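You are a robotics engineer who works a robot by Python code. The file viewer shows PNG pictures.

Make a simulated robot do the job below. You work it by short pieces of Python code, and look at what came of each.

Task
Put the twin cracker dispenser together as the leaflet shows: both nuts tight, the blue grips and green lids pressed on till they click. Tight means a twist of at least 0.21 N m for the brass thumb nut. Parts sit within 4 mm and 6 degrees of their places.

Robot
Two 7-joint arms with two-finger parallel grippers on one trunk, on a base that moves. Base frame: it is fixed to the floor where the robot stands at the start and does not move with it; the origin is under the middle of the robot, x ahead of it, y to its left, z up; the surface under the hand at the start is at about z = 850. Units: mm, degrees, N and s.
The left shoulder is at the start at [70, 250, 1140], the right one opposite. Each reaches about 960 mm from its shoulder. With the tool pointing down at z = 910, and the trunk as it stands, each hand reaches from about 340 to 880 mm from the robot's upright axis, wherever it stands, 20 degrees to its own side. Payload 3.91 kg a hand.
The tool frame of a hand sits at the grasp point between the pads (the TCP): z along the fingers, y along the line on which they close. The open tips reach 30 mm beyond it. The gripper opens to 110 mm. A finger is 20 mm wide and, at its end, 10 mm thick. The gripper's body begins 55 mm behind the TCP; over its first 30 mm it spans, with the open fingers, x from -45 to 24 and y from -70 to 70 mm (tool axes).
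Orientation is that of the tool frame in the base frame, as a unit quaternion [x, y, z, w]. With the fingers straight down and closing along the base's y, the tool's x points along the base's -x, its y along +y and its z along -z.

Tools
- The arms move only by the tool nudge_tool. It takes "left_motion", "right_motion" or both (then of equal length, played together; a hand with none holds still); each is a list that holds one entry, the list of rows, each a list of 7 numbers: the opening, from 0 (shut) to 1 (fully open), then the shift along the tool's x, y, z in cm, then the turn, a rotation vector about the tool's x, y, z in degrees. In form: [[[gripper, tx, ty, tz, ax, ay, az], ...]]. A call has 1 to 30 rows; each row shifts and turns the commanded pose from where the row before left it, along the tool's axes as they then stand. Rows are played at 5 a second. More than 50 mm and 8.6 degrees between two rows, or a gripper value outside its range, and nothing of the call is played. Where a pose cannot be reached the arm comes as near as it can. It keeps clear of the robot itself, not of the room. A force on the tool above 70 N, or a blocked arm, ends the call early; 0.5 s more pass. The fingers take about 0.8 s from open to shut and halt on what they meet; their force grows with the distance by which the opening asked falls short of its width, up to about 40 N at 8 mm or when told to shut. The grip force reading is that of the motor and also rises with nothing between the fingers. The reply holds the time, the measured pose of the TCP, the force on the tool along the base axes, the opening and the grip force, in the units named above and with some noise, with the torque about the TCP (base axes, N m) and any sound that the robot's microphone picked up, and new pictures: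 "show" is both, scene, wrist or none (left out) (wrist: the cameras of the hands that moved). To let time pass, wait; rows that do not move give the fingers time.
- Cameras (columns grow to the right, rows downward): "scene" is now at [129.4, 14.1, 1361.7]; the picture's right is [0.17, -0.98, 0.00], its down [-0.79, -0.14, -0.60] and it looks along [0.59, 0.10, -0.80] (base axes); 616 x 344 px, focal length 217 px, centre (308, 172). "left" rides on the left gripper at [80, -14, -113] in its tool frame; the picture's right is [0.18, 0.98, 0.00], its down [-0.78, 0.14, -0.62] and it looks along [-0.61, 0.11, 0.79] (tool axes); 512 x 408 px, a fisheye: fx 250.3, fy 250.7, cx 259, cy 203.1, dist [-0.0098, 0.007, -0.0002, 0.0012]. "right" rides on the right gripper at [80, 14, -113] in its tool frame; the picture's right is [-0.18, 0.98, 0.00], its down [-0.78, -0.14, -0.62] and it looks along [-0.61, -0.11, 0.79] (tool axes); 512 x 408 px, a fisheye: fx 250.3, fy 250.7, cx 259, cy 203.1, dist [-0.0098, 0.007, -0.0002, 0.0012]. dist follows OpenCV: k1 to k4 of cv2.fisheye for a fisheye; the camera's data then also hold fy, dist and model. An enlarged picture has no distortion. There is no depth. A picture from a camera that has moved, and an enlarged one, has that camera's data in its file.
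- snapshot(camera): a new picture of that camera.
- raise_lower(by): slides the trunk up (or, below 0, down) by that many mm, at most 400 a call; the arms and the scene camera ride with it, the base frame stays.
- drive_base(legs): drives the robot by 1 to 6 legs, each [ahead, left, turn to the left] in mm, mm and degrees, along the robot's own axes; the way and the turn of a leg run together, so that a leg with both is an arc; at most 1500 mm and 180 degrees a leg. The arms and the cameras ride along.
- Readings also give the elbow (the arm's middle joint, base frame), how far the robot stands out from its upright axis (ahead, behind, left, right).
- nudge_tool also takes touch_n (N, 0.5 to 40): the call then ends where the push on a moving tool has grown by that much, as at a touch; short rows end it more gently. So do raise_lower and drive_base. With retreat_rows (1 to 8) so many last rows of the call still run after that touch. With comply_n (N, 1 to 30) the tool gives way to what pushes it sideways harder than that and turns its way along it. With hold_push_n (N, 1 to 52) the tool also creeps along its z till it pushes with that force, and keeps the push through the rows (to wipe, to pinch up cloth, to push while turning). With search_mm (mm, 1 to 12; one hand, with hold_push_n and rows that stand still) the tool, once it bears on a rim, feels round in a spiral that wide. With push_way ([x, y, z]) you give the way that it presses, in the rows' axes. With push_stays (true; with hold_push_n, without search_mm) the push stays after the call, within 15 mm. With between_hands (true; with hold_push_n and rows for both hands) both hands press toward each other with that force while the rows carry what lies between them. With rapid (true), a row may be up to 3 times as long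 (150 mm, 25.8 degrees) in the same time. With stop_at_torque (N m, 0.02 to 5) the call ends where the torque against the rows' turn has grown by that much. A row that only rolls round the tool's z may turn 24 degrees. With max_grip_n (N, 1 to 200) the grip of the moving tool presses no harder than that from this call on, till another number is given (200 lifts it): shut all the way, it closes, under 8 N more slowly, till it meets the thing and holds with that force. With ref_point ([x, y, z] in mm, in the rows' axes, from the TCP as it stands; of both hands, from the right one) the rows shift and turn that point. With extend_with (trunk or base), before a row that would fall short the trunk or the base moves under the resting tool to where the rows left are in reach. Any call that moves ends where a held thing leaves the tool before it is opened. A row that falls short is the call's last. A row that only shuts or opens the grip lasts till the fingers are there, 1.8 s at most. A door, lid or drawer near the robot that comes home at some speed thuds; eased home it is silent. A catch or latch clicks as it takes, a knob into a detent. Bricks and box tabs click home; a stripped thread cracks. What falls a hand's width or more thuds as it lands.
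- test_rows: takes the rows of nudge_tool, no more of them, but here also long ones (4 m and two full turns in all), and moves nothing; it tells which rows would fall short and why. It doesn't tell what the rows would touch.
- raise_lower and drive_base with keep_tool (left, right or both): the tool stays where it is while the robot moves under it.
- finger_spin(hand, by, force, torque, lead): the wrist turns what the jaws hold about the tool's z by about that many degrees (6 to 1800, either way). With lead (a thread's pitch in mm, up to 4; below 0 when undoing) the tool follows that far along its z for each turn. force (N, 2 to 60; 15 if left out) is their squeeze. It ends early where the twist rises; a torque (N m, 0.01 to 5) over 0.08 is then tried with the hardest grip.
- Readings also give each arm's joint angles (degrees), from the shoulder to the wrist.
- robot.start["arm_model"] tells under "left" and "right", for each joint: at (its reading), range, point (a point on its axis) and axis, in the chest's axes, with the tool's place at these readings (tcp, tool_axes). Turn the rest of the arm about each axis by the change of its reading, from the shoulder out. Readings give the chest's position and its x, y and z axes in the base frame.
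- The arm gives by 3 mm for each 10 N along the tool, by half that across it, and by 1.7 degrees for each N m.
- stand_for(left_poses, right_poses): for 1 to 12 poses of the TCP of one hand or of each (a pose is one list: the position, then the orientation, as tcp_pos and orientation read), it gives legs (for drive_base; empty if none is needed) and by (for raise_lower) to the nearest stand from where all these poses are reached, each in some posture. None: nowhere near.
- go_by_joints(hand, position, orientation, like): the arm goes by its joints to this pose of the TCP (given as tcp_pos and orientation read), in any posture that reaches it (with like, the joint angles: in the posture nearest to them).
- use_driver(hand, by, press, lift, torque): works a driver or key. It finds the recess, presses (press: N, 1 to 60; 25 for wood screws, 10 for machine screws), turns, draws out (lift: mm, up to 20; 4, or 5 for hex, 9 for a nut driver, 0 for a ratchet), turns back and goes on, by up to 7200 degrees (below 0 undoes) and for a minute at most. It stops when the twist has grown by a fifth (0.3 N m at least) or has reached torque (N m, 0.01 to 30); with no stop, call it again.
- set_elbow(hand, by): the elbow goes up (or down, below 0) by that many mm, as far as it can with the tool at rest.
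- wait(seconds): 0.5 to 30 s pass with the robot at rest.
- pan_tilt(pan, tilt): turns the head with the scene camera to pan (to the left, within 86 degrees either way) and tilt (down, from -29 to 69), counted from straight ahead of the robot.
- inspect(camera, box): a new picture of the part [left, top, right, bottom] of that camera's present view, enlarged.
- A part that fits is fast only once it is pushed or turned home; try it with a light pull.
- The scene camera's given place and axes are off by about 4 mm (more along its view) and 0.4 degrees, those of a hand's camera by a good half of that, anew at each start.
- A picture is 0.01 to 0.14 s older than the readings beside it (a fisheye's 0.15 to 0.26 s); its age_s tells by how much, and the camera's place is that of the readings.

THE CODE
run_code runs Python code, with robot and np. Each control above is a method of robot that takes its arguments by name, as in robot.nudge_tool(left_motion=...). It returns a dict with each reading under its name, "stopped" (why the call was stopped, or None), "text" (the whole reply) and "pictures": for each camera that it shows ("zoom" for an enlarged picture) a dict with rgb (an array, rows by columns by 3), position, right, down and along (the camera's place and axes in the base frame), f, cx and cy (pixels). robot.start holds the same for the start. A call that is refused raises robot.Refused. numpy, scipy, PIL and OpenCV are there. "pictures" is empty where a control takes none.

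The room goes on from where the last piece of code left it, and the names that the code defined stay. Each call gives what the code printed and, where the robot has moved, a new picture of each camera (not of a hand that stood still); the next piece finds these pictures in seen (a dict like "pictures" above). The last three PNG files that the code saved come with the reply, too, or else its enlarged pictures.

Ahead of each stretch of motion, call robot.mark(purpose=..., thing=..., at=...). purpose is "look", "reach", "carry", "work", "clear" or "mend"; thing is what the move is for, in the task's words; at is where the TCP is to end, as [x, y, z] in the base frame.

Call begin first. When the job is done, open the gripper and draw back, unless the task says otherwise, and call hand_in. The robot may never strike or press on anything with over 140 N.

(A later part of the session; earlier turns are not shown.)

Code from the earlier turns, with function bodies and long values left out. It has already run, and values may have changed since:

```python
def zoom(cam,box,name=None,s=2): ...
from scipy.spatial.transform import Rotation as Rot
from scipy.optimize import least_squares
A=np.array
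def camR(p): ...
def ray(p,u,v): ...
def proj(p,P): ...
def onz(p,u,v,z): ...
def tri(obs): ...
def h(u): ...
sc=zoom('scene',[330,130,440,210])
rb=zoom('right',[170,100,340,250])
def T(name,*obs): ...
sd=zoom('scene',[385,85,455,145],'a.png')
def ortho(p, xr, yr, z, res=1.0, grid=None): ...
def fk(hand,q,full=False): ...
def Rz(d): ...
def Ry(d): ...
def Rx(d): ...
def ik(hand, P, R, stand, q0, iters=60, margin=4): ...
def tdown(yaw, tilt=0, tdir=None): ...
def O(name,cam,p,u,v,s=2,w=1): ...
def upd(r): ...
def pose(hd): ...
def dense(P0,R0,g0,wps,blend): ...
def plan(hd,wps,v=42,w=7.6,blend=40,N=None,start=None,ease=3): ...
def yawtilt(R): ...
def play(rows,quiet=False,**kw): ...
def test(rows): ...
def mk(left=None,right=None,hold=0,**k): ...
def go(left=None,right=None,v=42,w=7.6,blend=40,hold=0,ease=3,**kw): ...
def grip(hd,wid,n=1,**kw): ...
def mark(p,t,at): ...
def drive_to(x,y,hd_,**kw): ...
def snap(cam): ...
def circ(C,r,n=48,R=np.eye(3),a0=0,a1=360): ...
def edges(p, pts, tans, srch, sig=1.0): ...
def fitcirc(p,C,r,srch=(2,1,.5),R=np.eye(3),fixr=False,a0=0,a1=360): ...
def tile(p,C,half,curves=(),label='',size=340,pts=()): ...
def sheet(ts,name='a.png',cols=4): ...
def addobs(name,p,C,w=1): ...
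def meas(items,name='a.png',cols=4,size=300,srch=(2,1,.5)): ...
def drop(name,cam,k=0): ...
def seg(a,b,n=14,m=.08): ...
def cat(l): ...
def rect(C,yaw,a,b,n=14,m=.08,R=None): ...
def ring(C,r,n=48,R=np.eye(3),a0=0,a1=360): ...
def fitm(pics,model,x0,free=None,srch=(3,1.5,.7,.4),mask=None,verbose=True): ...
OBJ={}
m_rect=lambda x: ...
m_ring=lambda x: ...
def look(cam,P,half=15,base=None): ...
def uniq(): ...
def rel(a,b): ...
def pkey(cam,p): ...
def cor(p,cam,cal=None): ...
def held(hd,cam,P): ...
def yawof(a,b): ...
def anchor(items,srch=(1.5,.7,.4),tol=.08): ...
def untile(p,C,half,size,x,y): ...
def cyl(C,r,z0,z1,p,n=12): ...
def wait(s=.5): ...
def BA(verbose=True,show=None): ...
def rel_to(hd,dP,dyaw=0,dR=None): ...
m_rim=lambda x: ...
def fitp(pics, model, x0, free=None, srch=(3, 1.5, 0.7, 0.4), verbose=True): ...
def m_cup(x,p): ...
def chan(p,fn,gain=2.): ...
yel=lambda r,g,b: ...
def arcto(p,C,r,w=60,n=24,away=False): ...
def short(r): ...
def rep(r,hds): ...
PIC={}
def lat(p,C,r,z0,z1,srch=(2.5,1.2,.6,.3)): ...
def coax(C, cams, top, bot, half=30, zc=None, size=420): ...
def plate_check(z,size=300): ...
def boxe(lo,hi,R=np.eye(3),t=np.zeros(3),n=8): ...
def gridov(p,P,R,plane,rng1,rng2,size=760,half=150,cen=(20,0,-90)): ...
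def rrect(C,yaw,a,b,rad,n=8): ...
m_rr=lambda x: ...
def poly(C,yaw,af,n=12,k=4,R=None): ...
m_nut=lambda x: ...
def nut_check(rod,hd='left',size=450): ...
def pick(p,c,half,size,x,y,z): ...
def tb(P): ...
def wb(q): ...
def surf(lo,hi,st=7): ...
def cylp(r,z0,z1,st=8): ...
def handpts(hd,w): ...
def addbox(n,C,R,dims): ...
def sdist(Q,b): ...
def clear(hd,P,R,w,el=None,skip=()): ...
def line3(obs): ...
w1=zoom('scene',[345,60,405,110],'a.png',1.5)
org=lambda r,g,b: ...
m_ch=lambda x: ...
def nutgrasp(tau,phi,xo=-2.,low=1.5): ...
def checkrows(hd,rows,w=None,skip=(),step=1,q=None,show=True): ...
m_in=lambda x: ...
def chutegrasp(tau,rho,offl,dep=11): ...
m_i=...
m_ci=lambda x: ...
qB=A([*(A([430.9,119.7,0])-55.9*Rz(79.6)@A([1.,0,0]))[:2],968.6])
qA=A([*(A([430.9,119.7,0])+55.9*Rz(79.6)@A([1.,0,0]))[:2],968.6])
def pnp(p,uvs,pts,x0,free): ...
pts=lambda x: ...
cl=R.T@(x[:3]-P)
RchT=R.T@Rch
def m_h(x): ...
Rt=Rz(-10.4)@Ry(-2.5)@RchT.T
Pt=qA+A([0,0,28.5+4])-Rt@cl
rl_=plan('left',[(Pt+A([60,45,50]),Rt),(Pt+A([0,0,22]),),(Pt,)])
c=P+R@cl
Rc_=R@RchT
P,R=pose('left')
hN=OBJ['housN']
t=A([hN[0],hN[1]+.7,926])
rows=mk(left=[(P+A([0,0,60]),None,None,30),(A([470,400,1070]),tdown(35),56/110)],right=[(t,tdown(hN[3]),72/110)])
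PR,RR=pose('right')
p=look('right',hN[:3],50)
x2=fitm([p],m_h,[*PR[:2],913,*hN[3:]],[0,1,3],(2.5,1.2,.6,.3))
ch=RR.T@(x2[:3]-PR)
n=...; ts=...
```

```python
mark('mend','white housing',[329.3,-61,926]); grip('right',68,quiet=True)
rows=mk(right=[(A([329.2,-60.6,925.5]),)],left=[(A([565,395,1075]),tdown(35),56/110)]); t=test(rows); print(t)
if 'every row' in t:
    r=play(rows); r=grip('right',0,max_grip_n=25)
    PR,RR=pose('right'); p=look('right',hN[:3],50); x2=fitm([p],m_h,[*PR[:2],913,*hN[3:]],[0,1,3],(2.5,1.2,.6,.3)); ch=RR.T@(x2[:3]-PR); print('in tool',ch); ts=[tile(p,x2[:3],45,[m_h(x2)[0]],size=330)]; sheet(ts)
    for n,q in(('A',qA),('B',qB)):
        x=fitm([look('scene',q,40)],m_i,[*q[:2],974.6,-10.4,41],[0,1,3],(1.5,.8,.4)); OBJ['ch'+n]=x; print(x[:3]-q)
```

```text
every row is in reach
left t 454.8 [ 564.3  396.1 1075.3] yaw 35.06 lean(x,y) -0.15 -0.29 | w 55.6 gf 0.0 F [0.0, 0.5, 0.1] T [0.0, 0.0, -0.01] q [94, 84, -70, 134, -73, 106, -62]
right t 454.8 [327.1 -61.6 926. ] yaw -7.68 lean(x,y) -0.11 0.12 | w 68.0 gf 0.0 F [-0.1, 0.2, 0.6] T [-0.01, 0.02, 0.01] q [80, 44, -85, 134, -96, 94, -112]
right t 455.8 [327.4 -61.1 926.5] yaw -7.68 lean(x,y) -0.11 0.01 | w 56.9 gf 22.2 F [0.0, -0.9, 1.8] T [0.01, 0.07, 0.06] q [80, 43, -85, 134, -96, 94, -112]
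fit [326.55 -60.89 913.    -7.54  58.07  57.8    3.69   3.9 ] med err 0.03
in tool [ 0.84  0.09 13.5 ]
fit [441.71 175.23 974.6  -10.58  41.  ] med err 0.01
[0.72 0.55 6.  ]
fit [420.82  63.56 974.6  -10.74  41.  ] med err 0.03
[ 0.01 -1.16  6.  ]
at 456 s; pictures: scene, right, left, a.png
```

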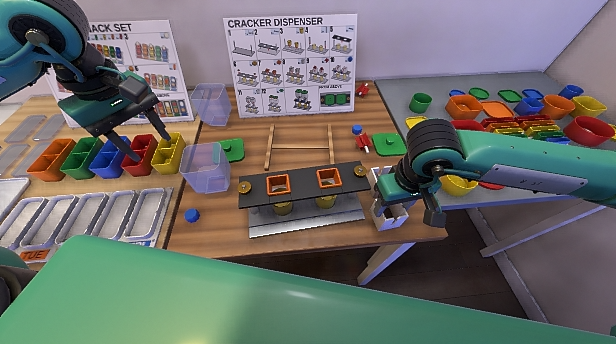

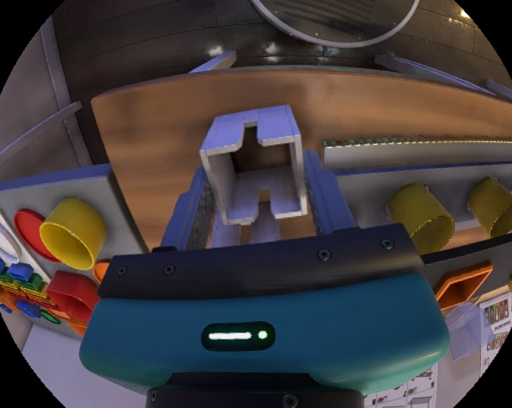

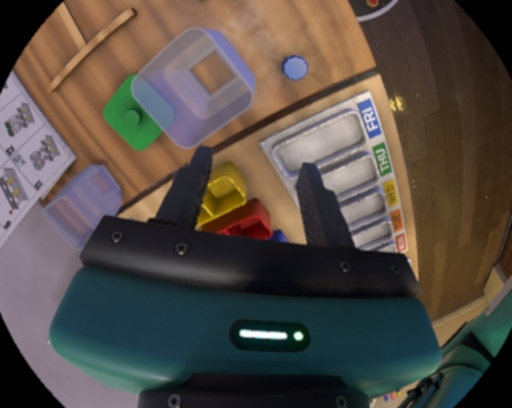

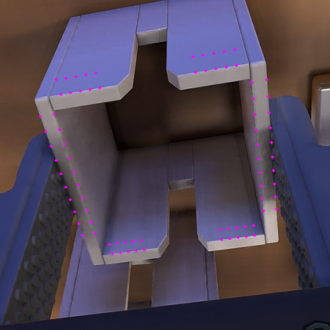

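```python
x2=fitm([p],m_h,[329.6,-61,913,*hN[3:]],[0,1,3],(1,.6,.3)); ch=RR.T@(x2[:3]-PR); print('in tool',ch)
PIC['gripL']=[look('left',[500,396,870],30)]; PIC['hopN']=[look('left',[581,329,940],80)]; PIC['lidL']=[look('left',[700,280,865],65)]
def carry_housing(x2,ch,q,via):
    PR,RR=pose('right'); Rt=Rz(q[3]-x2[3])@RR; Pt=A([q[0],q[1],913+126.3])-Rt@ch
    rows=mk(right=[(A([PR[0],PR[1],1080]),None,None,45),(Pt+A([0,0,25]),Rt,None,20),(Pt,)],v=38); t=test(rows); print(t)
    assert 'every row' in t
    mark('carry','white housing',Pt); r=play(rows); wait(); return Pt
def housing_check(q,ch,size=520):
    P,R=pose('right'); c=P+R@ch; yw=float(yawtilt(R).split()[1]); ts=[]; pv={}
    for cam in('right','scene'):
        cc=A([q[0],q[1],1000]); p=look(cam,cc,62); pv[cam]=p; ts.append(tile(p,cc,56,[rect(q[:3],q[3],41,41)[0],rect(c,q[3],58,58,n=8)[0],rect(c-A([0,0,60.7]),q[3],58,58,n=8)[0]],cam,size))
    sheet(ts); print('by readings',c-q[:3]); return pv,c
Pt=carry_housing(x2,ch,OBJ['chA'],None); pv,c=housing_check(OBJ['chA'],ch)
```

```text
fit [330.47 -61.42 913.    -7.59  58.07  57.8    3.69   3.9 ] med err 0.02
in tool [-3.11  0.09 13.49]
every row is in reach
right t 459.7 [ 439.   173.3 1052.5] yaw -10.67 lean(x,y) 0.00 0.00 | w 56.9 gf 22.3 F [-0.1, 0.3, -0.8] T [-0.02, 0.0, -0.03] q [100, 1, -83, 109, -78, 93, -91]
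by readings [ 0.37 -2.34 64.31]
at 460 s; pictures: scene, right, a.png
```

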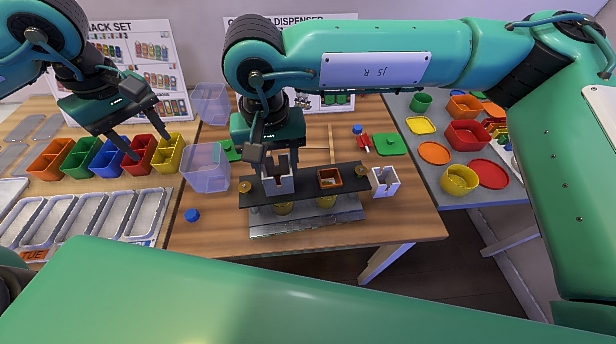

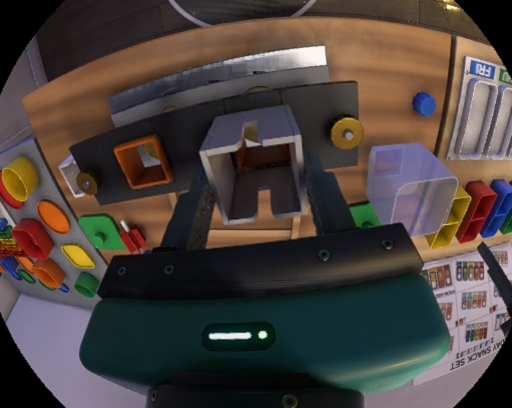

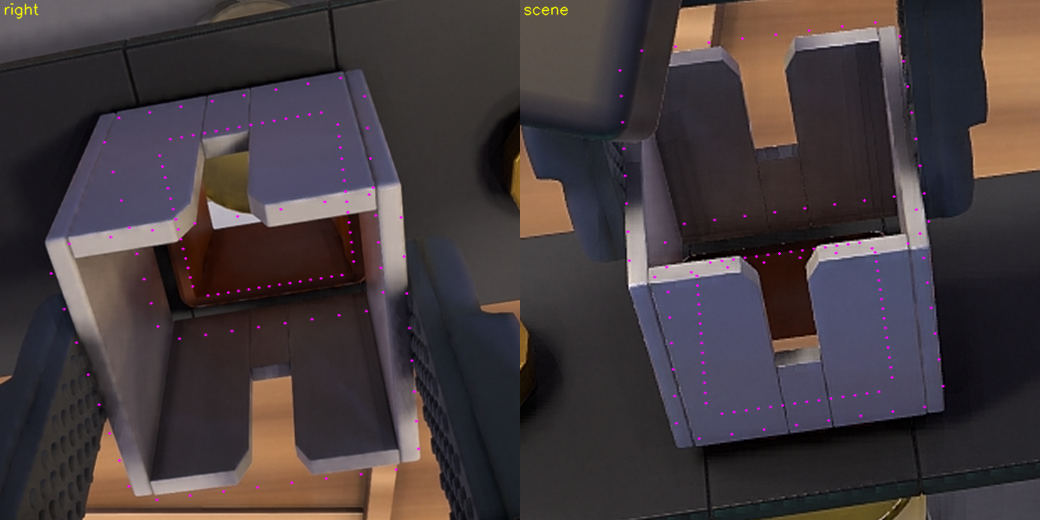

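```python
anchor([('right','rodL'),('right','rodR'),('scene','rodL'),('scene','rodR')],srch=(3,1.5,.6,.3)); BA(False)
def housing_fit(q,pv,picks,size=520):
    cc=A([q[0],q[1],1000]); ps={k:cor(v,k) for k,v in pv.items()}; obs=[(ps[k],untile(pv[k],cc,56,size,u,v),A(X,float)) for k,u,v,X in picks]
    def f(x):
        R=Rot.from_euler('xyz',[x[4],x[5],x[3]],degrees=True).as_matrix()
        return np.r_[np.concatenate([(proj(p,x[:3]+R@X)-uv)/np.linalg.norm(proj(p,cc+p['right'])-proj(p,cc)) for p,uv,X in obs]),x[4:]*.5]
    s=least_squares(f,[q[0],q[1],978,q[3],0,0]); print('foot - chute',s.x[:3]-q[:3],'yaw',s.x[3]-q[3],'tilt',s.x[4:],'max err %.2f'%np.abs(s.fun).max()); return s.x
H_=60.7
xx=housing_fit(OBJ['chA'],pv,[('right',103,114,(-29,-29,0)),('right',359,69,(-29,29,0)),('right',175,321,(25.2,-25.2,0)),('right',367,289,(25.2,25.2,0)),('right',46,240,(-29,-29,H_)),('right',400,184,(-29,29,H_)),('right',135,496,(29,-29,H_)),('right',420,460,(29,29,H_)),
 ('scene',157,447,(-29,29,0)),('scene',424,411,(-29,-29,0)),('scene',111,287,(-29,29,H_)),('scene',410,247,(-29,-29,H_))])
p=cor(pv['right'],'right'); x=fitm([look('right',OBJ['chB'][:3],40)],m_i,OBJ['chB'],[0,1,3],(1.5,.8,.4)); print('chute B by right cam',x[:4]-OBJ['chB'][:4])
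```

```text
right rodL [ 0.76 -0.36] r 3.01 e 0.04 
right rodR [0.2  0.28] r 2.96 e 0.01 
scene rodL [ 0.3  -0.12] r 2.96 e 0.01 
scene rodR [-0.24  0.01] r 2.95 e 0.01 
foot - chute [-0.43 -1.66  1.81] yaw -0.05464468477192774 tilt [-0.02  0.28] max err 0.78
fit [420.58  63.66 974.6  -10.69  41.  ] med err 0.02
chute B by right cam [-0.24  0.1   0.    0.04]
at 460 s; pictures: 693_zoom.png, 694_zoom.png, 696_zoom.png
```

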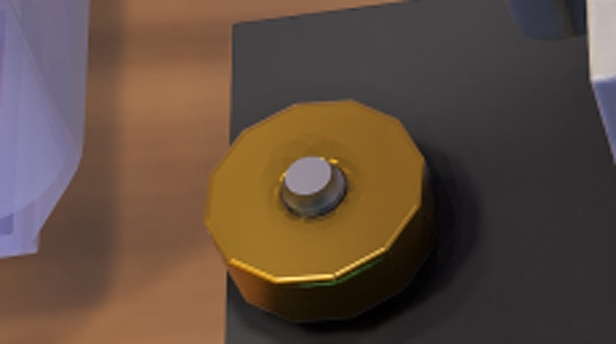

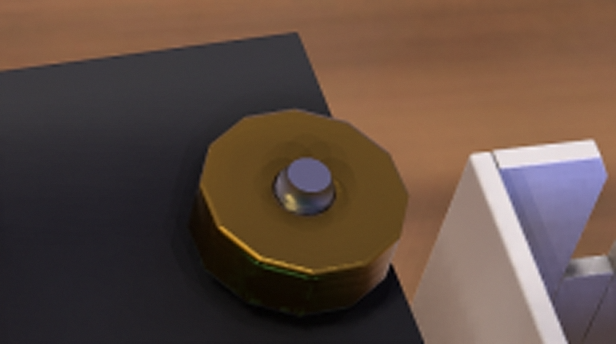

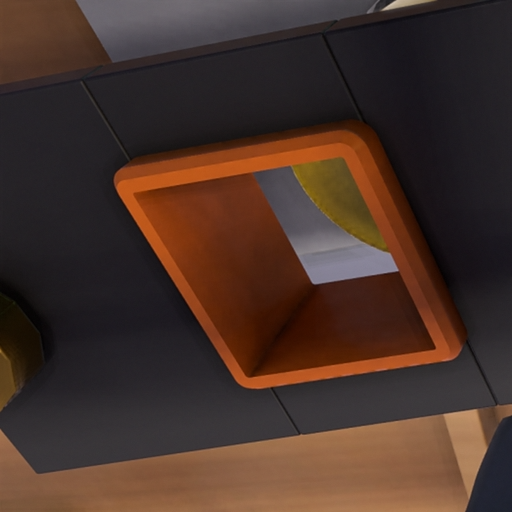

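```python
def lower(hd,dxy,zend,touch=4,v=3,pre=.3,dyaw=0):
    P,R=pose(hd); P1=P+A([dxy[0],dxy[1],-pre]); R1=Rz(dyaw)@R
    r1=plan(hd,[(P1,R1)],v=3,ease=1); r2=plan(hd,[(A([P1[0],P1[1],zend]),)],v=v,ease=1,start=(P1,R1))
    return play({hd:r1+[[r1[-1][0],0,0,0,0,0,0]]+r2},touch_n=touch)
r=lower('right',(.3,1.7),1040)
```

```text
right t 462.3 [ 437.7  175.2 1042.8] yaw -10.67 lean(x,y) -0.01 -0.11 | w 56.9 gf 22.8 F [0.6, -0.4, 0.5] T [0.0, -0.01, 0.01] q [100, 1, -84, 109, -79, 93, -90]
  >> stopped in row 7 (right hand): the force on the tool changed by as much as was asked; the commanded pose now lies on the row's line, as far along as the tool got ["stopped in row 7 (right hand): the force on the tool changed by as much as was asked; the commanded pose now lies on the row's line, as far along as the tool got"]
at 462 s; pictures: scene, right
```

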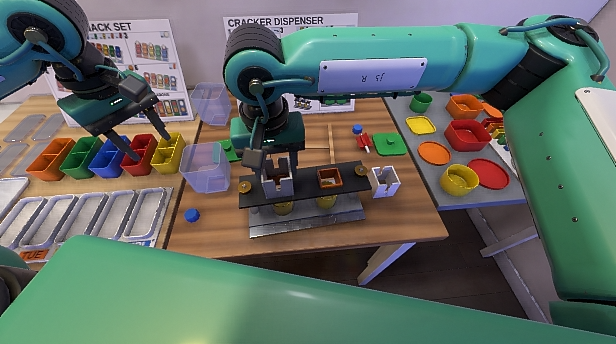

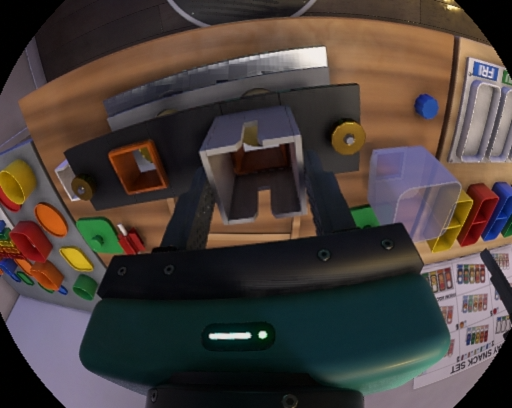

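```python
P,R=pose('right'); mark('clear','white housing',P+A([0,0,40])); grip('right',72,quiet=True)
hF=OBJ['housF']; t=A([hF[0],hF[1],926])
rows=mk(right=[(P+A([0,0,45]),None,None,18),(A([hF[0],hF[1]-4,1075]),tdown(hF[3]),None,45),(t+A([0,0,50]),),(t,)],v=38); tt=test(rows); print(tt); assert 'every row' in tt
mark('reach','white housing',t); r=play(rows); r=grip('right',0,max_grip_n=25)
PR,RR=pose('right'); p=look('right',hF[:3],50); x2=fitm([p],m_h,[*hF[:2],912.3,*hF[3:]],[0,1,3],(1.2,.6,.3)); ch=RR.T@(x2[:3]-PR); print('in tool',ch); ts=[tile(p,x2[:3],45,[m_h(x2)[0]],size=330)]
q=OBJ['chA']; c=A([q[0],q[1],1029.3]); p=look('scene',c-A([0,0,30]),60); xa=fitm([p],m_h,[*c,q[3],*hF[4:]],[0,1,3],(1.2,.6,.3)); OBJ['hA']=xa; print(xa[:4]-q[:4]); ts.append(tile(p,c-A([0,0,30]),58,[m_h(xa)[0],rect([*xa[:2],968.6],xa[3],58,58)[0]],size=330)); sheet(ts)
```

```text
every row is in reach
right t 466.3 [412.5 -97.5 923.1] yaw -12.06 lean(x,y) 0.13 0.10 | w 71.7 gf 0.0 F [-0.7, 0.1, -0.2] T [0.02, -0.03, -0.01] q [84, 40, -88, 119, -95, 90, -119]
right t 467.4 [411.7 -97.9 923.7] yaw -12.06 lean(x,y) 0.00 0.00 | w 57.1 gf 23.3 F [0.0, -0.8, 0.5] T [0.01, -0.02, 0.01] q [84, 40, -88, 119, -95, 90, -119]
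fit [413.68 -98.28 912.3  -12.15  58.07  57.8    3.69   3.9 ] med err 0.07
in tool [-2.01  0.04 11.4 ]
fit [ 441.65  175.43 1029.3   -10.66   58.07   57.8     3.69    3.9 ] med err 0.02
[-0.06  0.2  54.7  -0.08]
at 467 s; pictures: scene, right, a.png
```

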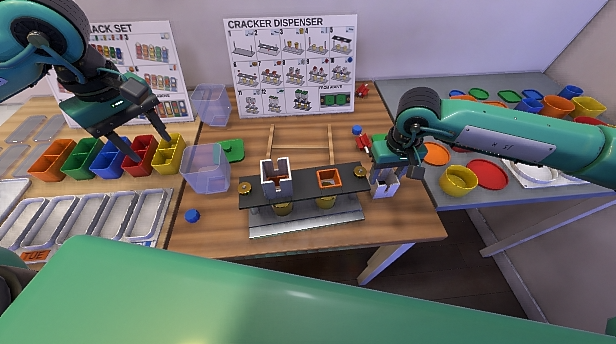

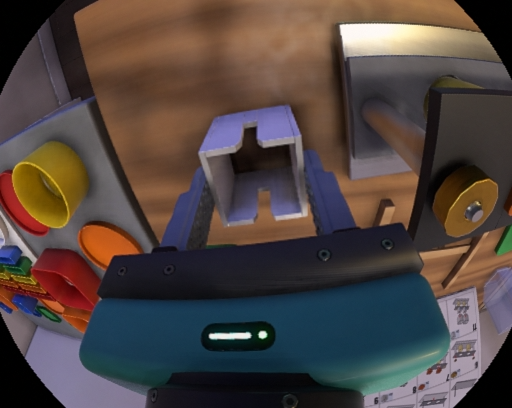

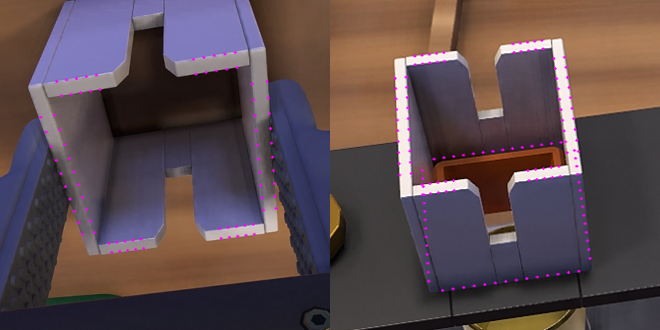

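```python
x2[2]=913; ch=A([-2.5,0,10.9]); Pt=carry_housing(x2,ch,OBJ['chB'],None); pv,c=housing_check(OBJ['chB'],ch)
anchor([('right','rodR'),('scene','rodL'),('scene','rodR')],srch=(3,1.5,.6,.3)); BA(False)
```

```text
every row is in reach
right t 470.0 [ 418.5   64.9 1050.5] yaw -10.55 lean(x,y) 0.23 -0.02 | w 57.1 gf 22.8 F [-0.5, -0.1, -0.9] T [0.01, 0.04, 0.03] q [98, 18, -81, 118, -79, 97, -98]
by readings [ 0.28  0.95 65.21]
right rodR [-1.73 -0.27] r 2.98 e 0.01 
scene rodL [ 0.32 -0.27] r 2.96 e 0.01 
scene rodR [-0.18 -0.19] r 2.95 e 0.01
at 470 s; pictures: scene, right, a.png
```

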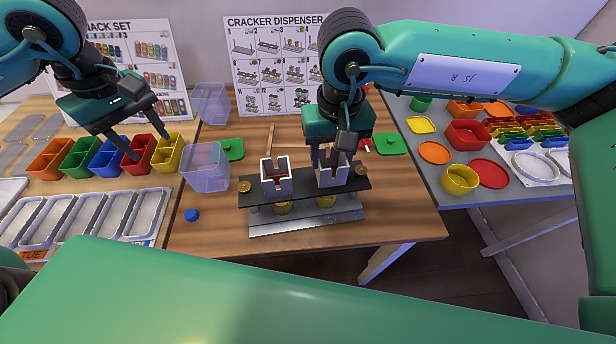

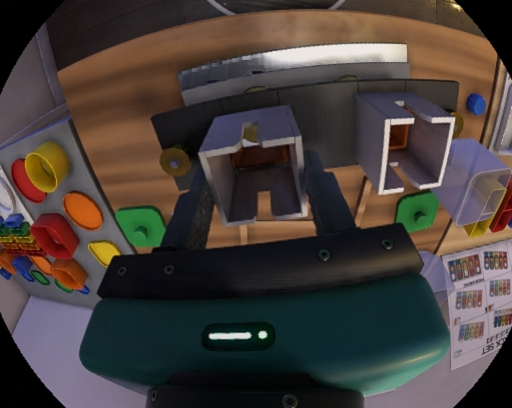

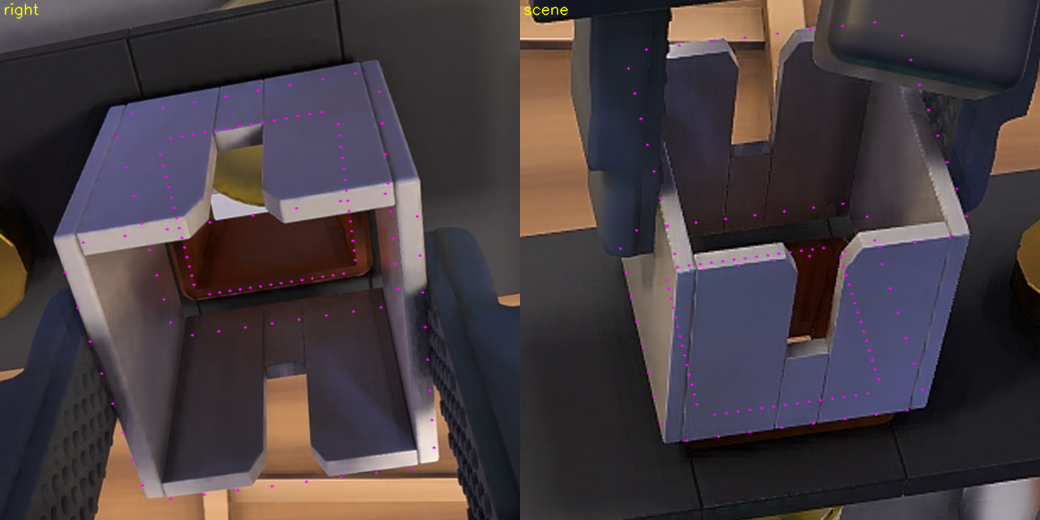

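```python
xx=housing_fit(OBJ['chB'],pv,[('right',111,107,(-29,-29,0)),('right',378,60,(-29,29,0)),('right',186,318,(25.2,-25.2,0)),('right',384,288,(25.2,25.2,0)),('right',54,237,(-29,-29,H_)),('right',419,178,(-29,29,H_)),('right',146,498,(29,-29,H_)),('right',438,461,(29,29,H_)),
 ('scene',146,443,(-29,29,0)),('scene',406,407,(-29,-29,0)),('scene',157,272,(-29,29,H_)),('scene',448,235,(-29,-29,H_))])
d=xx[:2]-OBJ['chB'][:2]
r=lower('right',-d,1037)
```

```text
foot - chute [-0.37  2.02  5.84] yaw 0.025625503433870378 tilt [-0.09 -0.11] max err 0.93
right t 472.7 [ 418.8   63.1 1041. ] yaw -10.55 lean(x,y) 0.24 0.09 | w 57.1 gf 22.5 F [-0.2, 1.4, -0.9] T [0.07, 0.01, 0.05] q [96, 18, -82, 118, -80, 96, -98]
  >> stopped in row 8 (right hand): the force on the tool changed by as much as was asked; the commanded pose now lies on the row's line, as far along as the tool got ["stopped in row 8 (right hand): the force on the tool changed by as much as was asked; the commanded pose now lies on the row's line, as far along as the tool got"]
at 473 s; pictures: scene, right
```

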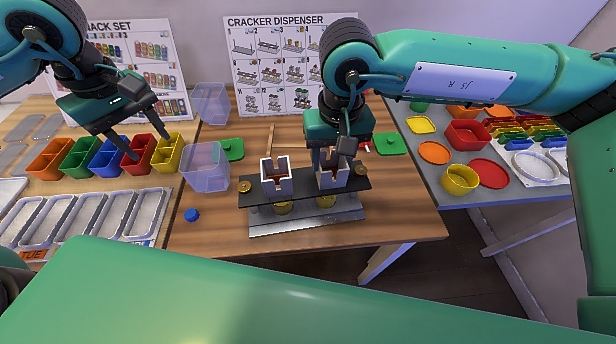

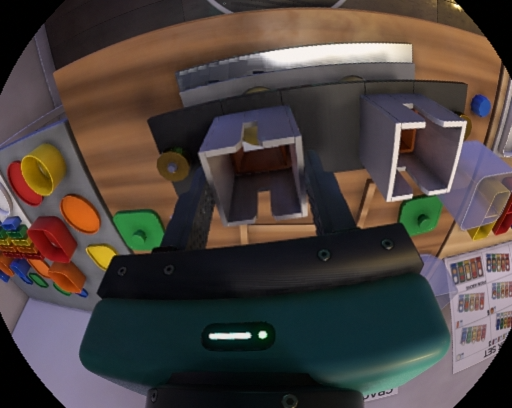

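```python
mark('clear','white housing',pose('right')[0]+A([0,0,40])); grip('right',72,quiet=True)
rbc,scc=cor(rb,'right'),cor(sc,'scene')
for n,a,b in(('long end',(574,239),(564,343)),('paddle nearL',(649,329),(521,247)),('paddle nearR',(494,328),(641,304)),('paddle farL',(641,473),(536,181)),('paddle farR',(496,472),(658,210)),('top nearR',(532,357),(627,261)),('top farR',(531,505),(641,168)),('top farL',(607,505),(581,153))):
    X,e=tri([(rbc,h(a[0]),h(a[1])),(scc,h(b[0]),h(b[1]))]); print(n,X,e)
c=A([575,-120,873.]); PIC['rotN']=[cor(p,'right') for p in PIC['rotN']]
sheet([tile(p,c,55,size=420) for p in PIC['rotN']])
```

```text
long end [ 529.77 -123.35  869.82] [0.22 0.22]
paddle nearL [ 549.74 -105.71  890.72] [1.48 1.48]
paddle nearR [ 549.45 -148.69  871.8 ] [0.23 0.23]
paddle farL [ 601.82 -115.02  869.83] [0.26 0.26]
paddle farR [ 593.02 -156.53  872.11] [0.01 0.01]
top nearR [ 551.04 -138.53  890.63] [0.48 0.48]
top farR [ 596.99 -146.55  887.44] [0.16 0.16]
top farL [ 599.75 -125.59  888.59] [0.34 0.34]
at 473 s; pictures: scene, right, a.png
```

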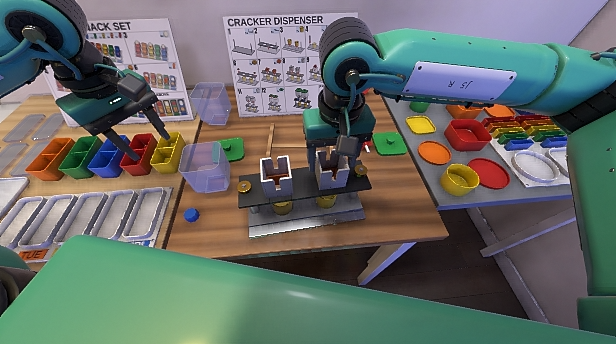

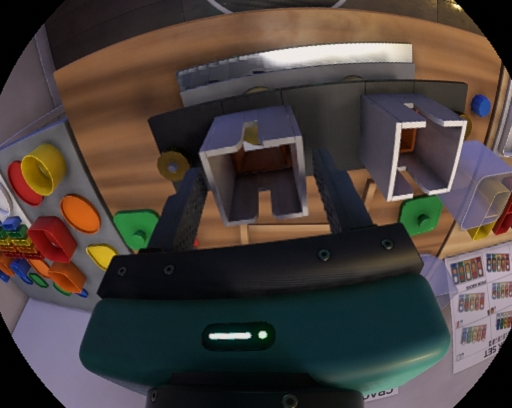

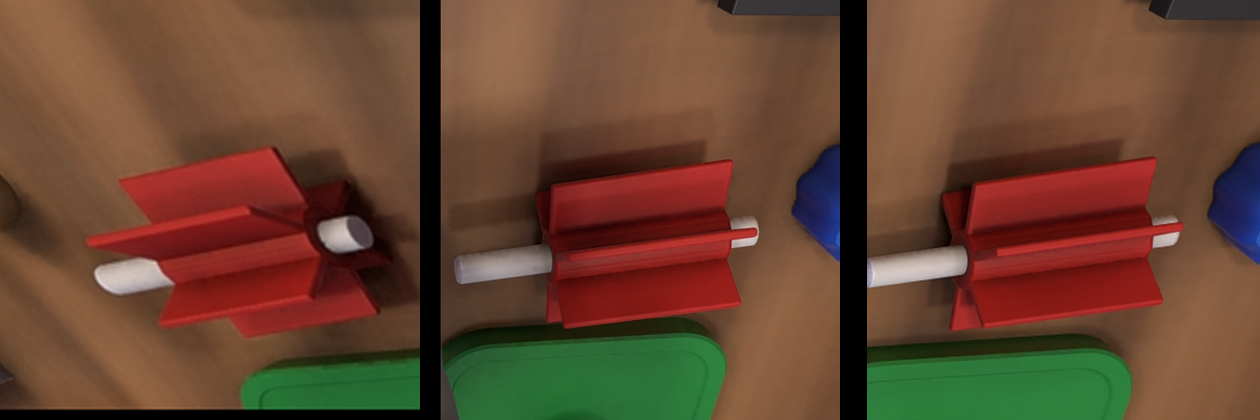

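```python
def m_rot(x,p):
    # x: centre of the paddles, heading of the short end, long stub end, short stub end, half length of the paddles
    R=Rz(x[3]); u=R[:,0]; C=x[:3]; v=C-p['position']; s=np.cross(u,v); s/=np.linalg.norm(s); L=[]
    for k in(1,-1):
        L.append(seg(C-u*(x[4]-2)+k*s*3.9,C-u*(x[6]+6)+k*s*3.9,10))
        L.append(seg(C+R@A([-x[6]+3,k*21.2,1.]),C+R@A([x[6]-3,k*21.2,1.]),6))
        for e in(1,-1): L.append(seg(C+R@A([e*x[6],k*13,1.1]),C+R@A([e*x[6],k*20,1.1]),4))
    B=np.stack([R[:,1],R[:,2],u],1)
    L.append(ring(C-u*x[4],3.3,12,B)); L.append(ring(C+u*x[5],3.3,12,B))
    return cat(L)
P,R=pose('right'); rc0=A([575.5,-131.5,870.7]); mid=rc0+Rz(-10.3)@A([-7.2-1.2,0,0]); t=A([*mid[:2],935])
rows=mk(right=[(P+A([0,0,45]),None,None,18),(A([mid[0]-20,mid[1]+10,1060]),tdown(-90),88/110,60),(t+A([0,0,30]),tdown(-100.3)),(t,)],v=38); tt=test(rows); print(tt); assert 'every row' in tt
mark('reach','red rotor',t); r=play(rows); wait()
p=look('right',rc0,58); xr_=fitp([p],m_rot,[*rc0,-10.3,46.7,32.2,22.7],[0,1,3,4,5,6],(2,1,.5))
q=OBJ['chB']; c=A([q[0],q[1],1029.3]); p2=look('scene',c-A([0,0,30]),60); xb=fitm([p2],m_h,[*c,q[3],*hF[4:]],[0,1,3],(1.2,.6,.3)); OBJ['hB']=xb; print(xb[:4]-q[:4])
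sheet([tile(p,rc0,62,[m_rot(xr_,p)[0]],size=600),tile(p2,c-A([0,0,30]),58,[m_h(xb)[0],rect([*xb[:2],968.6],xb[3],58,58)[0]],size=600)])
```

```text
every row is in reach
right t 477.4 [ 567.7 -130.6  934.5] yaw -100.71 lean(x,y) -0.09 -0.07 | w 88.0 gf 0.1 F [-0.5, -0.3, 0.2] T [0.01, -0.01, 0.01] q [90, 25, -93, 88, -90, 87, -47]
fit [ 574.8  -132.07  870.7   -10.01   48.26   31.13   22.47] med err 0.06
fit [ 422.49   62.65 1029.3   -10.66   58.07   57.8     3.69    3.9 ] med err 0.02
[ 1.67 -0.91 54.7   0.08]
at 478 s; pictures: scene, right, a.png
```

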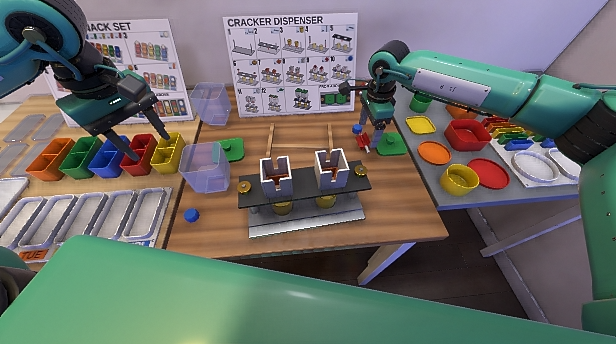

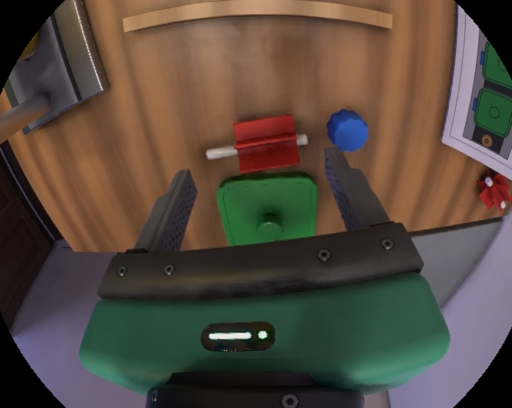

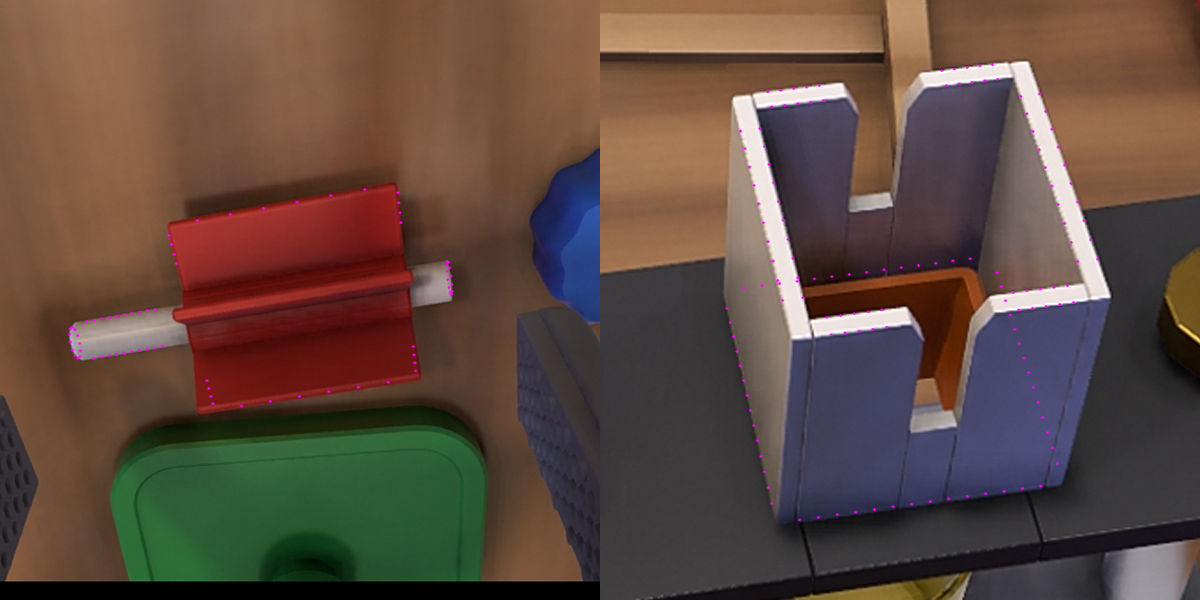

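```python
PIC['gripR'].append(look('right',[641,-144,870],30)); PIC['lidR'].append(look('right',[548,-208,865],65)); PIC['rotF'].append(look('right',[836,-271,872],55))
u=Rz(xr_[3])[:,0]; mid=xr_[:3]-u*((xr_[4]-xr_[5])/2+1.0); t=A([*mid[:2],891.5]); mark('reach','red rotor',t)
r=go(right=[(t+A([0,0,22]),tdown(xr_[3]-90),87/110),(t,)],v=5,w=2,ease=1,blend=3,touch_n=3)
if not r['stopped']:
    r=grip('right',0,max_grip_n=25); PR,RR=pose('right')
    p=look('right',rc0,58); xr2=fitp([p],m_rot,xr_,[0,1,3],(3,2,1,.5)); cr=RR.T@(xr2[:3]-PR); print('in tool',cr); sheet([tile(p,rc0,62,[m_rot(xr2,p)[0]],size=450)])
```

```text
right t 480.0 [ 564.4 -130.5  892.3] yaw -100.23 lean(x,y) 0.15 -0.18 | w 87.0 gf 0.0 F [-0.5, 0.3, -0.5] T [0.01, 0.02, -0.02] q [87, 25, -94, 88, -93, 84, -47]
right t 480.8 [ 565.6 -130.6  892.1] yaw -100.07 lean(x,y) 0.09 0.07 | w 77.8 gf 23.4 F [-0.6, -0.5, 0.0] T [0.01, 0.04, -0.01] q [87, 25, -94, 88, -93, 84, -47]
fit [ 574.51 -131.56  870.7    -9.95   48.26   31.13   22.47] med err 0.04
in tool [ 0.58  8.92 21.41]
at 481 s; pictures: scene, right, a.png
```

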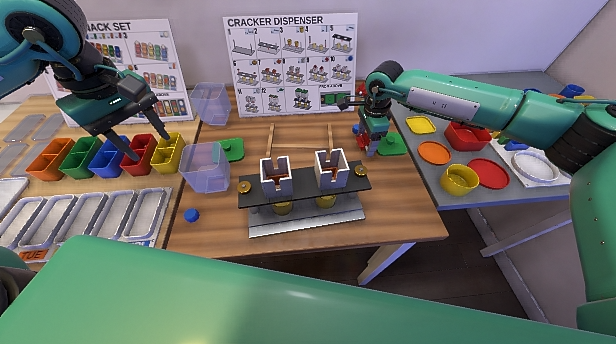

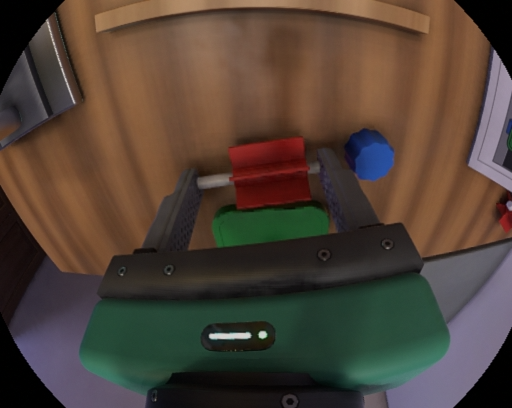

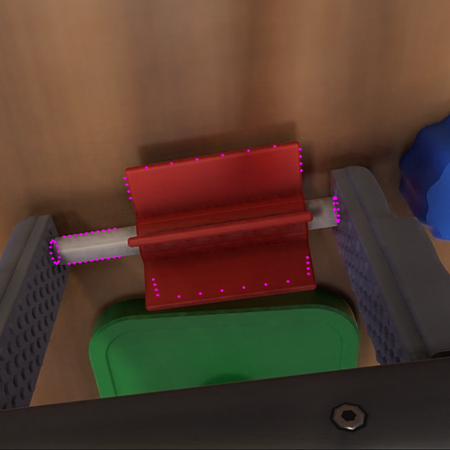

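```python
def carry_rotor(hs,cr,yawrot,zl=1098):
    PR,RR=pose('right'); Rt=Rz(hs[3]-yawrot)@RR; u=Rz(hs[3])[:,0]; Pt=A([hs[0],hs[1],1052])+u*.8-Rt@cr
    return Pt,Rt
hA=OBJ['hA']; Pt,Rt=carry_rotor(hA,A([.5,8.7,21.4]),xr2[3]); PR,RR=pose('right')
rows=mk(right=[(PR+A([0,0,90]),None,None,50),(A([530,-20,1100]),None,None,60),(Pt+A([0,0,24]),Rt,None,18),(Pt,)],v=38); tt=test(rows); print(tt); assert 'every row' in tt
mark('carry','red rotor',Pt); r=play(rows); wait()
def rotor_check(hs,cr):
    P,R=pose('right'); c=P+R@cr; cc=A([hs[0],hs[1],1040]); p=look('right',cc,62); ps_=look('scene',cc,62)
    xr=fitp([p],m_rot,[*c,hs[3],*xr_[4:]],[0,1,3],(2,1,.5))
    def m_near(x):
        R_=Rz(x[3]); L=[seg(x[:3]+R_@A([-26,yy,0]),x[:3]+R_@A([26,yy,0]),12) for yy in(28.9,25.2)]
        return cat(L+[seg(x[:3]+R_@A([s_*xx,12,0]),x[:3]+R_@A([s_*xx,24,0]),6) for s_ in(1,-1) for xx in(29,25.2)])
    xh_=fitm([p],m_near,hs,[0,1,3],(1.6,.8,.4))
    d=Rz(hs[3]).T@(xr[:3]-xh_[:3]); print('rotor - housing (along, across, up)',d,'yaw',xr[3]-xh_[3],'readings',Rz(hs[3]).T@(c-hs[:3]))
    sheet([tile(p,cc,58,[m_rot(xr,p)[0],m_near(xh_)[0]],size=560),tile(ps_,cc,58,[m_h(hs)[0],m_rot(np.r_[hs[:2]+(xr[:2]-xh_[:2]),xr[2:]],ps_)[0]],size=560)]); return d,xr[3]-xh_[3]
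d,dy=rotor_check(hA,A([.5,8.7,21.4]))
```

```text
every row is in reach
right t 484.3 [ 431.3  177.1 1072.5] yaw -100.71 lean(x,y) -0.09 -0.07 | w 77.8 gf 23.8 F [0.3, 0.6, 0.7] T [0.01, 0.0, 0.01] q [105, 2, -84, 109, -74, 91, -1]
fit [ 440.37  174.28 1051.49   -9.45   48.26   31.13   22.47] med err 0.06
fit [ 440.52  176.74 1029.3   -10.48   58.07   57.8     3.69    3.9 ] med err 0.01
rotor - housing (along, across, up) [ 0.3  -2.45 22.19] yaw 1.0238988836647316 readings [-1.37  0.06 22.19]
at 485 s; pictures: scene, right, a.png
```

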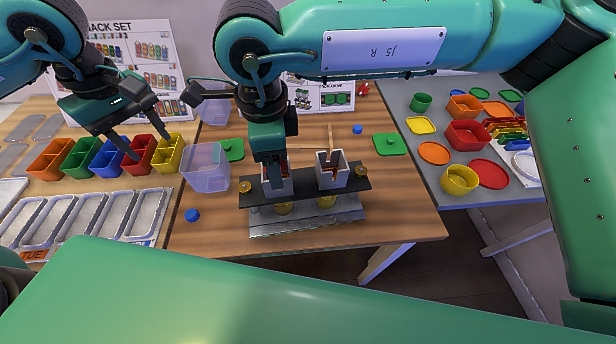

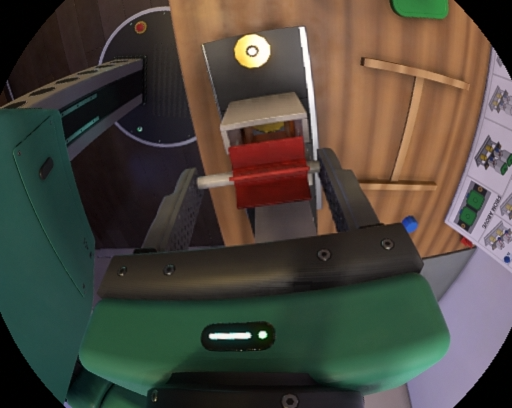

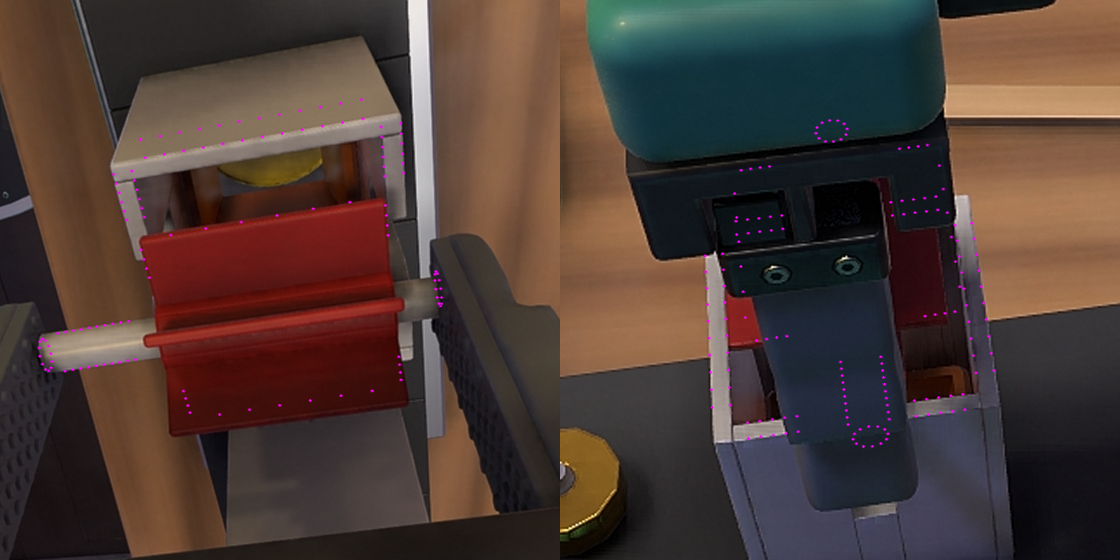

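```python
def m_near(x):
    R_=Rz(x[3]); L=[seg(x[:3]+R_@A([-26,yy,0]),x[:3]+R_@A([26,yy,0]),12) for yy in(28.9,25.2)]
    return cat(L+[seg(x[:3]+R_@A([s_*xx,12,0]),x[:3]+R_@A([s_*xx,24,0]),6) for s_ in(1,-1) for xx in(29,25.2)])
P,R=pose('right'); cc=A([hA[0],hA[1],1040]); p=look('right',cc,62); ps_=look('scene',cc,62)
xh_=fitm([p],m_near,[439.8,173.1,1029.3,-10.5],[0,1,3],(.8,.4))
print('right cam: rotor-housing',Rz(hA[3]).T@(A([440.37,174.28,0])-xh_[:3]))
def plane_pick(p,uv,P0,n):
    o,d=ray(p,*uv); return o+d*((A(P0)-o)@n)/(d@n)
u=Rz(hA[3])[:,0]
f=[plane_pick(ps_,untile(ps_,cc,58,560,a-560,b),P-u*49,u) for a,b in((800,470),(917,455))]; g=[plane_pick(ps_,untile(ps_,cc,58,560,a-560,b),hA[:3]-u*29,u) for a,b in((714,443),(999,405))]
print('finger',[Rz(hA[3]).T@(x-hA[:3]) for x in f],'housing',[Rz(hA[3]).T@(x-hA[:3]) for x in g])
sheet([tile(p,cc,58,[m_near(xh_)[0]],size=400)])
```

```text
fit [ 439.84  173.02 1029.3   -10.47] med err 0.06
right cam: rotor-housing [    0.29     1.34 -1029.3 ]
finger [array([-59.05,   9.3 ,  30.42]), array([-59.05, -11.97,  30.17])] housing [array([-29.  ,  28.79,  -0.27]), array([-29.  , -29.02,  -0.21])]
at 485 s; pictures: a.png
```

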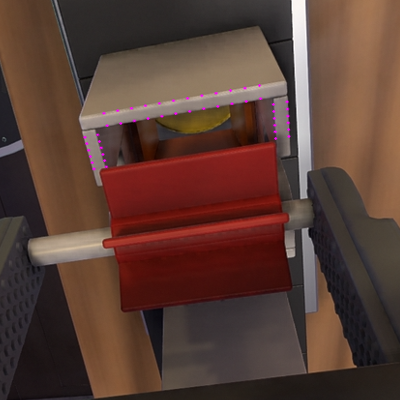

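```python
mark('carry','red rotor',[P[0],P[1],1026]); r=lower('right',u[:2]*.6,1020,touch=3,v=4,dyaw=-.3)
```

```text
right t 488.4 [ 432.3  177.  1020.4] yaw -100.71 lean(x,y) 0.07 -0.09 | w 77.8 gf 23.0 F [-0.1, -0.5, 0.5] T [-0.01, -0.05, 0.0] q [101, 1, -88, 111, -79, 88, 0]
at 488 s; pictures: scene, right
```

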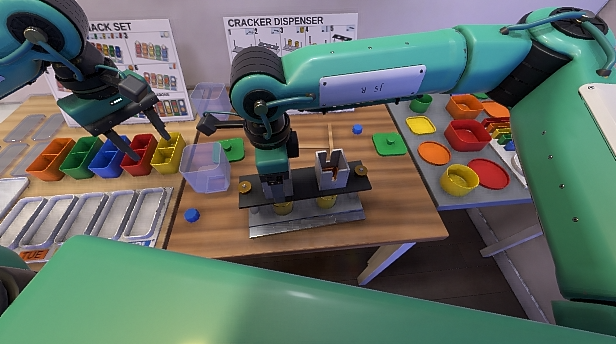

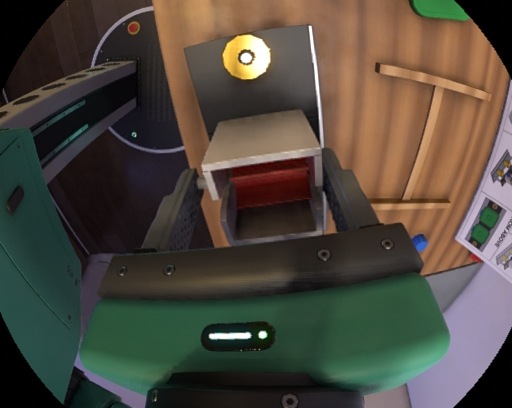

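```python
P,R=pose('right'); r=go(right=[(P+A([0,0,-5]),)],v=2,ease=1,touch_n=2.5)
mark('clear','red rotor',P+A([0,0,70])); grip('right',92)
rf=[cor(p,'right') for p in PIC['rotF']]+[cor(sd,'scene'),cor(w1,'scene')]
c=A([832,-270,871.]); sheet([tile(p,c,55,size=330) for p in rf])
```

```text
right t 489.4 [ 432.4  176.8 1020.5] yaw -100.71 lean(x,y) -0.09 -0.07 | w 77.8 gf 23.7 F [0.2, -0.5, 0.2] T [0.01, -0.01, -0.05] q [101, 1, -88, 111, -79, 88, 0]
  >> stopped in row 3 (right hand): the force on the tool changed by as much as was asked; the commanded pose now lies on the row's line, as far along as the tool got ["stopped in row 3 (right hand): the force on the tool changed by as much as was asked; the commanded pose now lies on the row's line, as far along as the tool got"]
right t 490.0 [ 432.6  176.6 1020.7] yaw -100.71 lean(x,y) -0.18 -0.15 | w 91.9 gf 0.1 F [1.0, 0.3, -0.4] T [0.0, -0.02, -0.03] q [101, 1, -88, 111, -79, 88, 0]
at 490 s; pictures: scene, right, a.png
```

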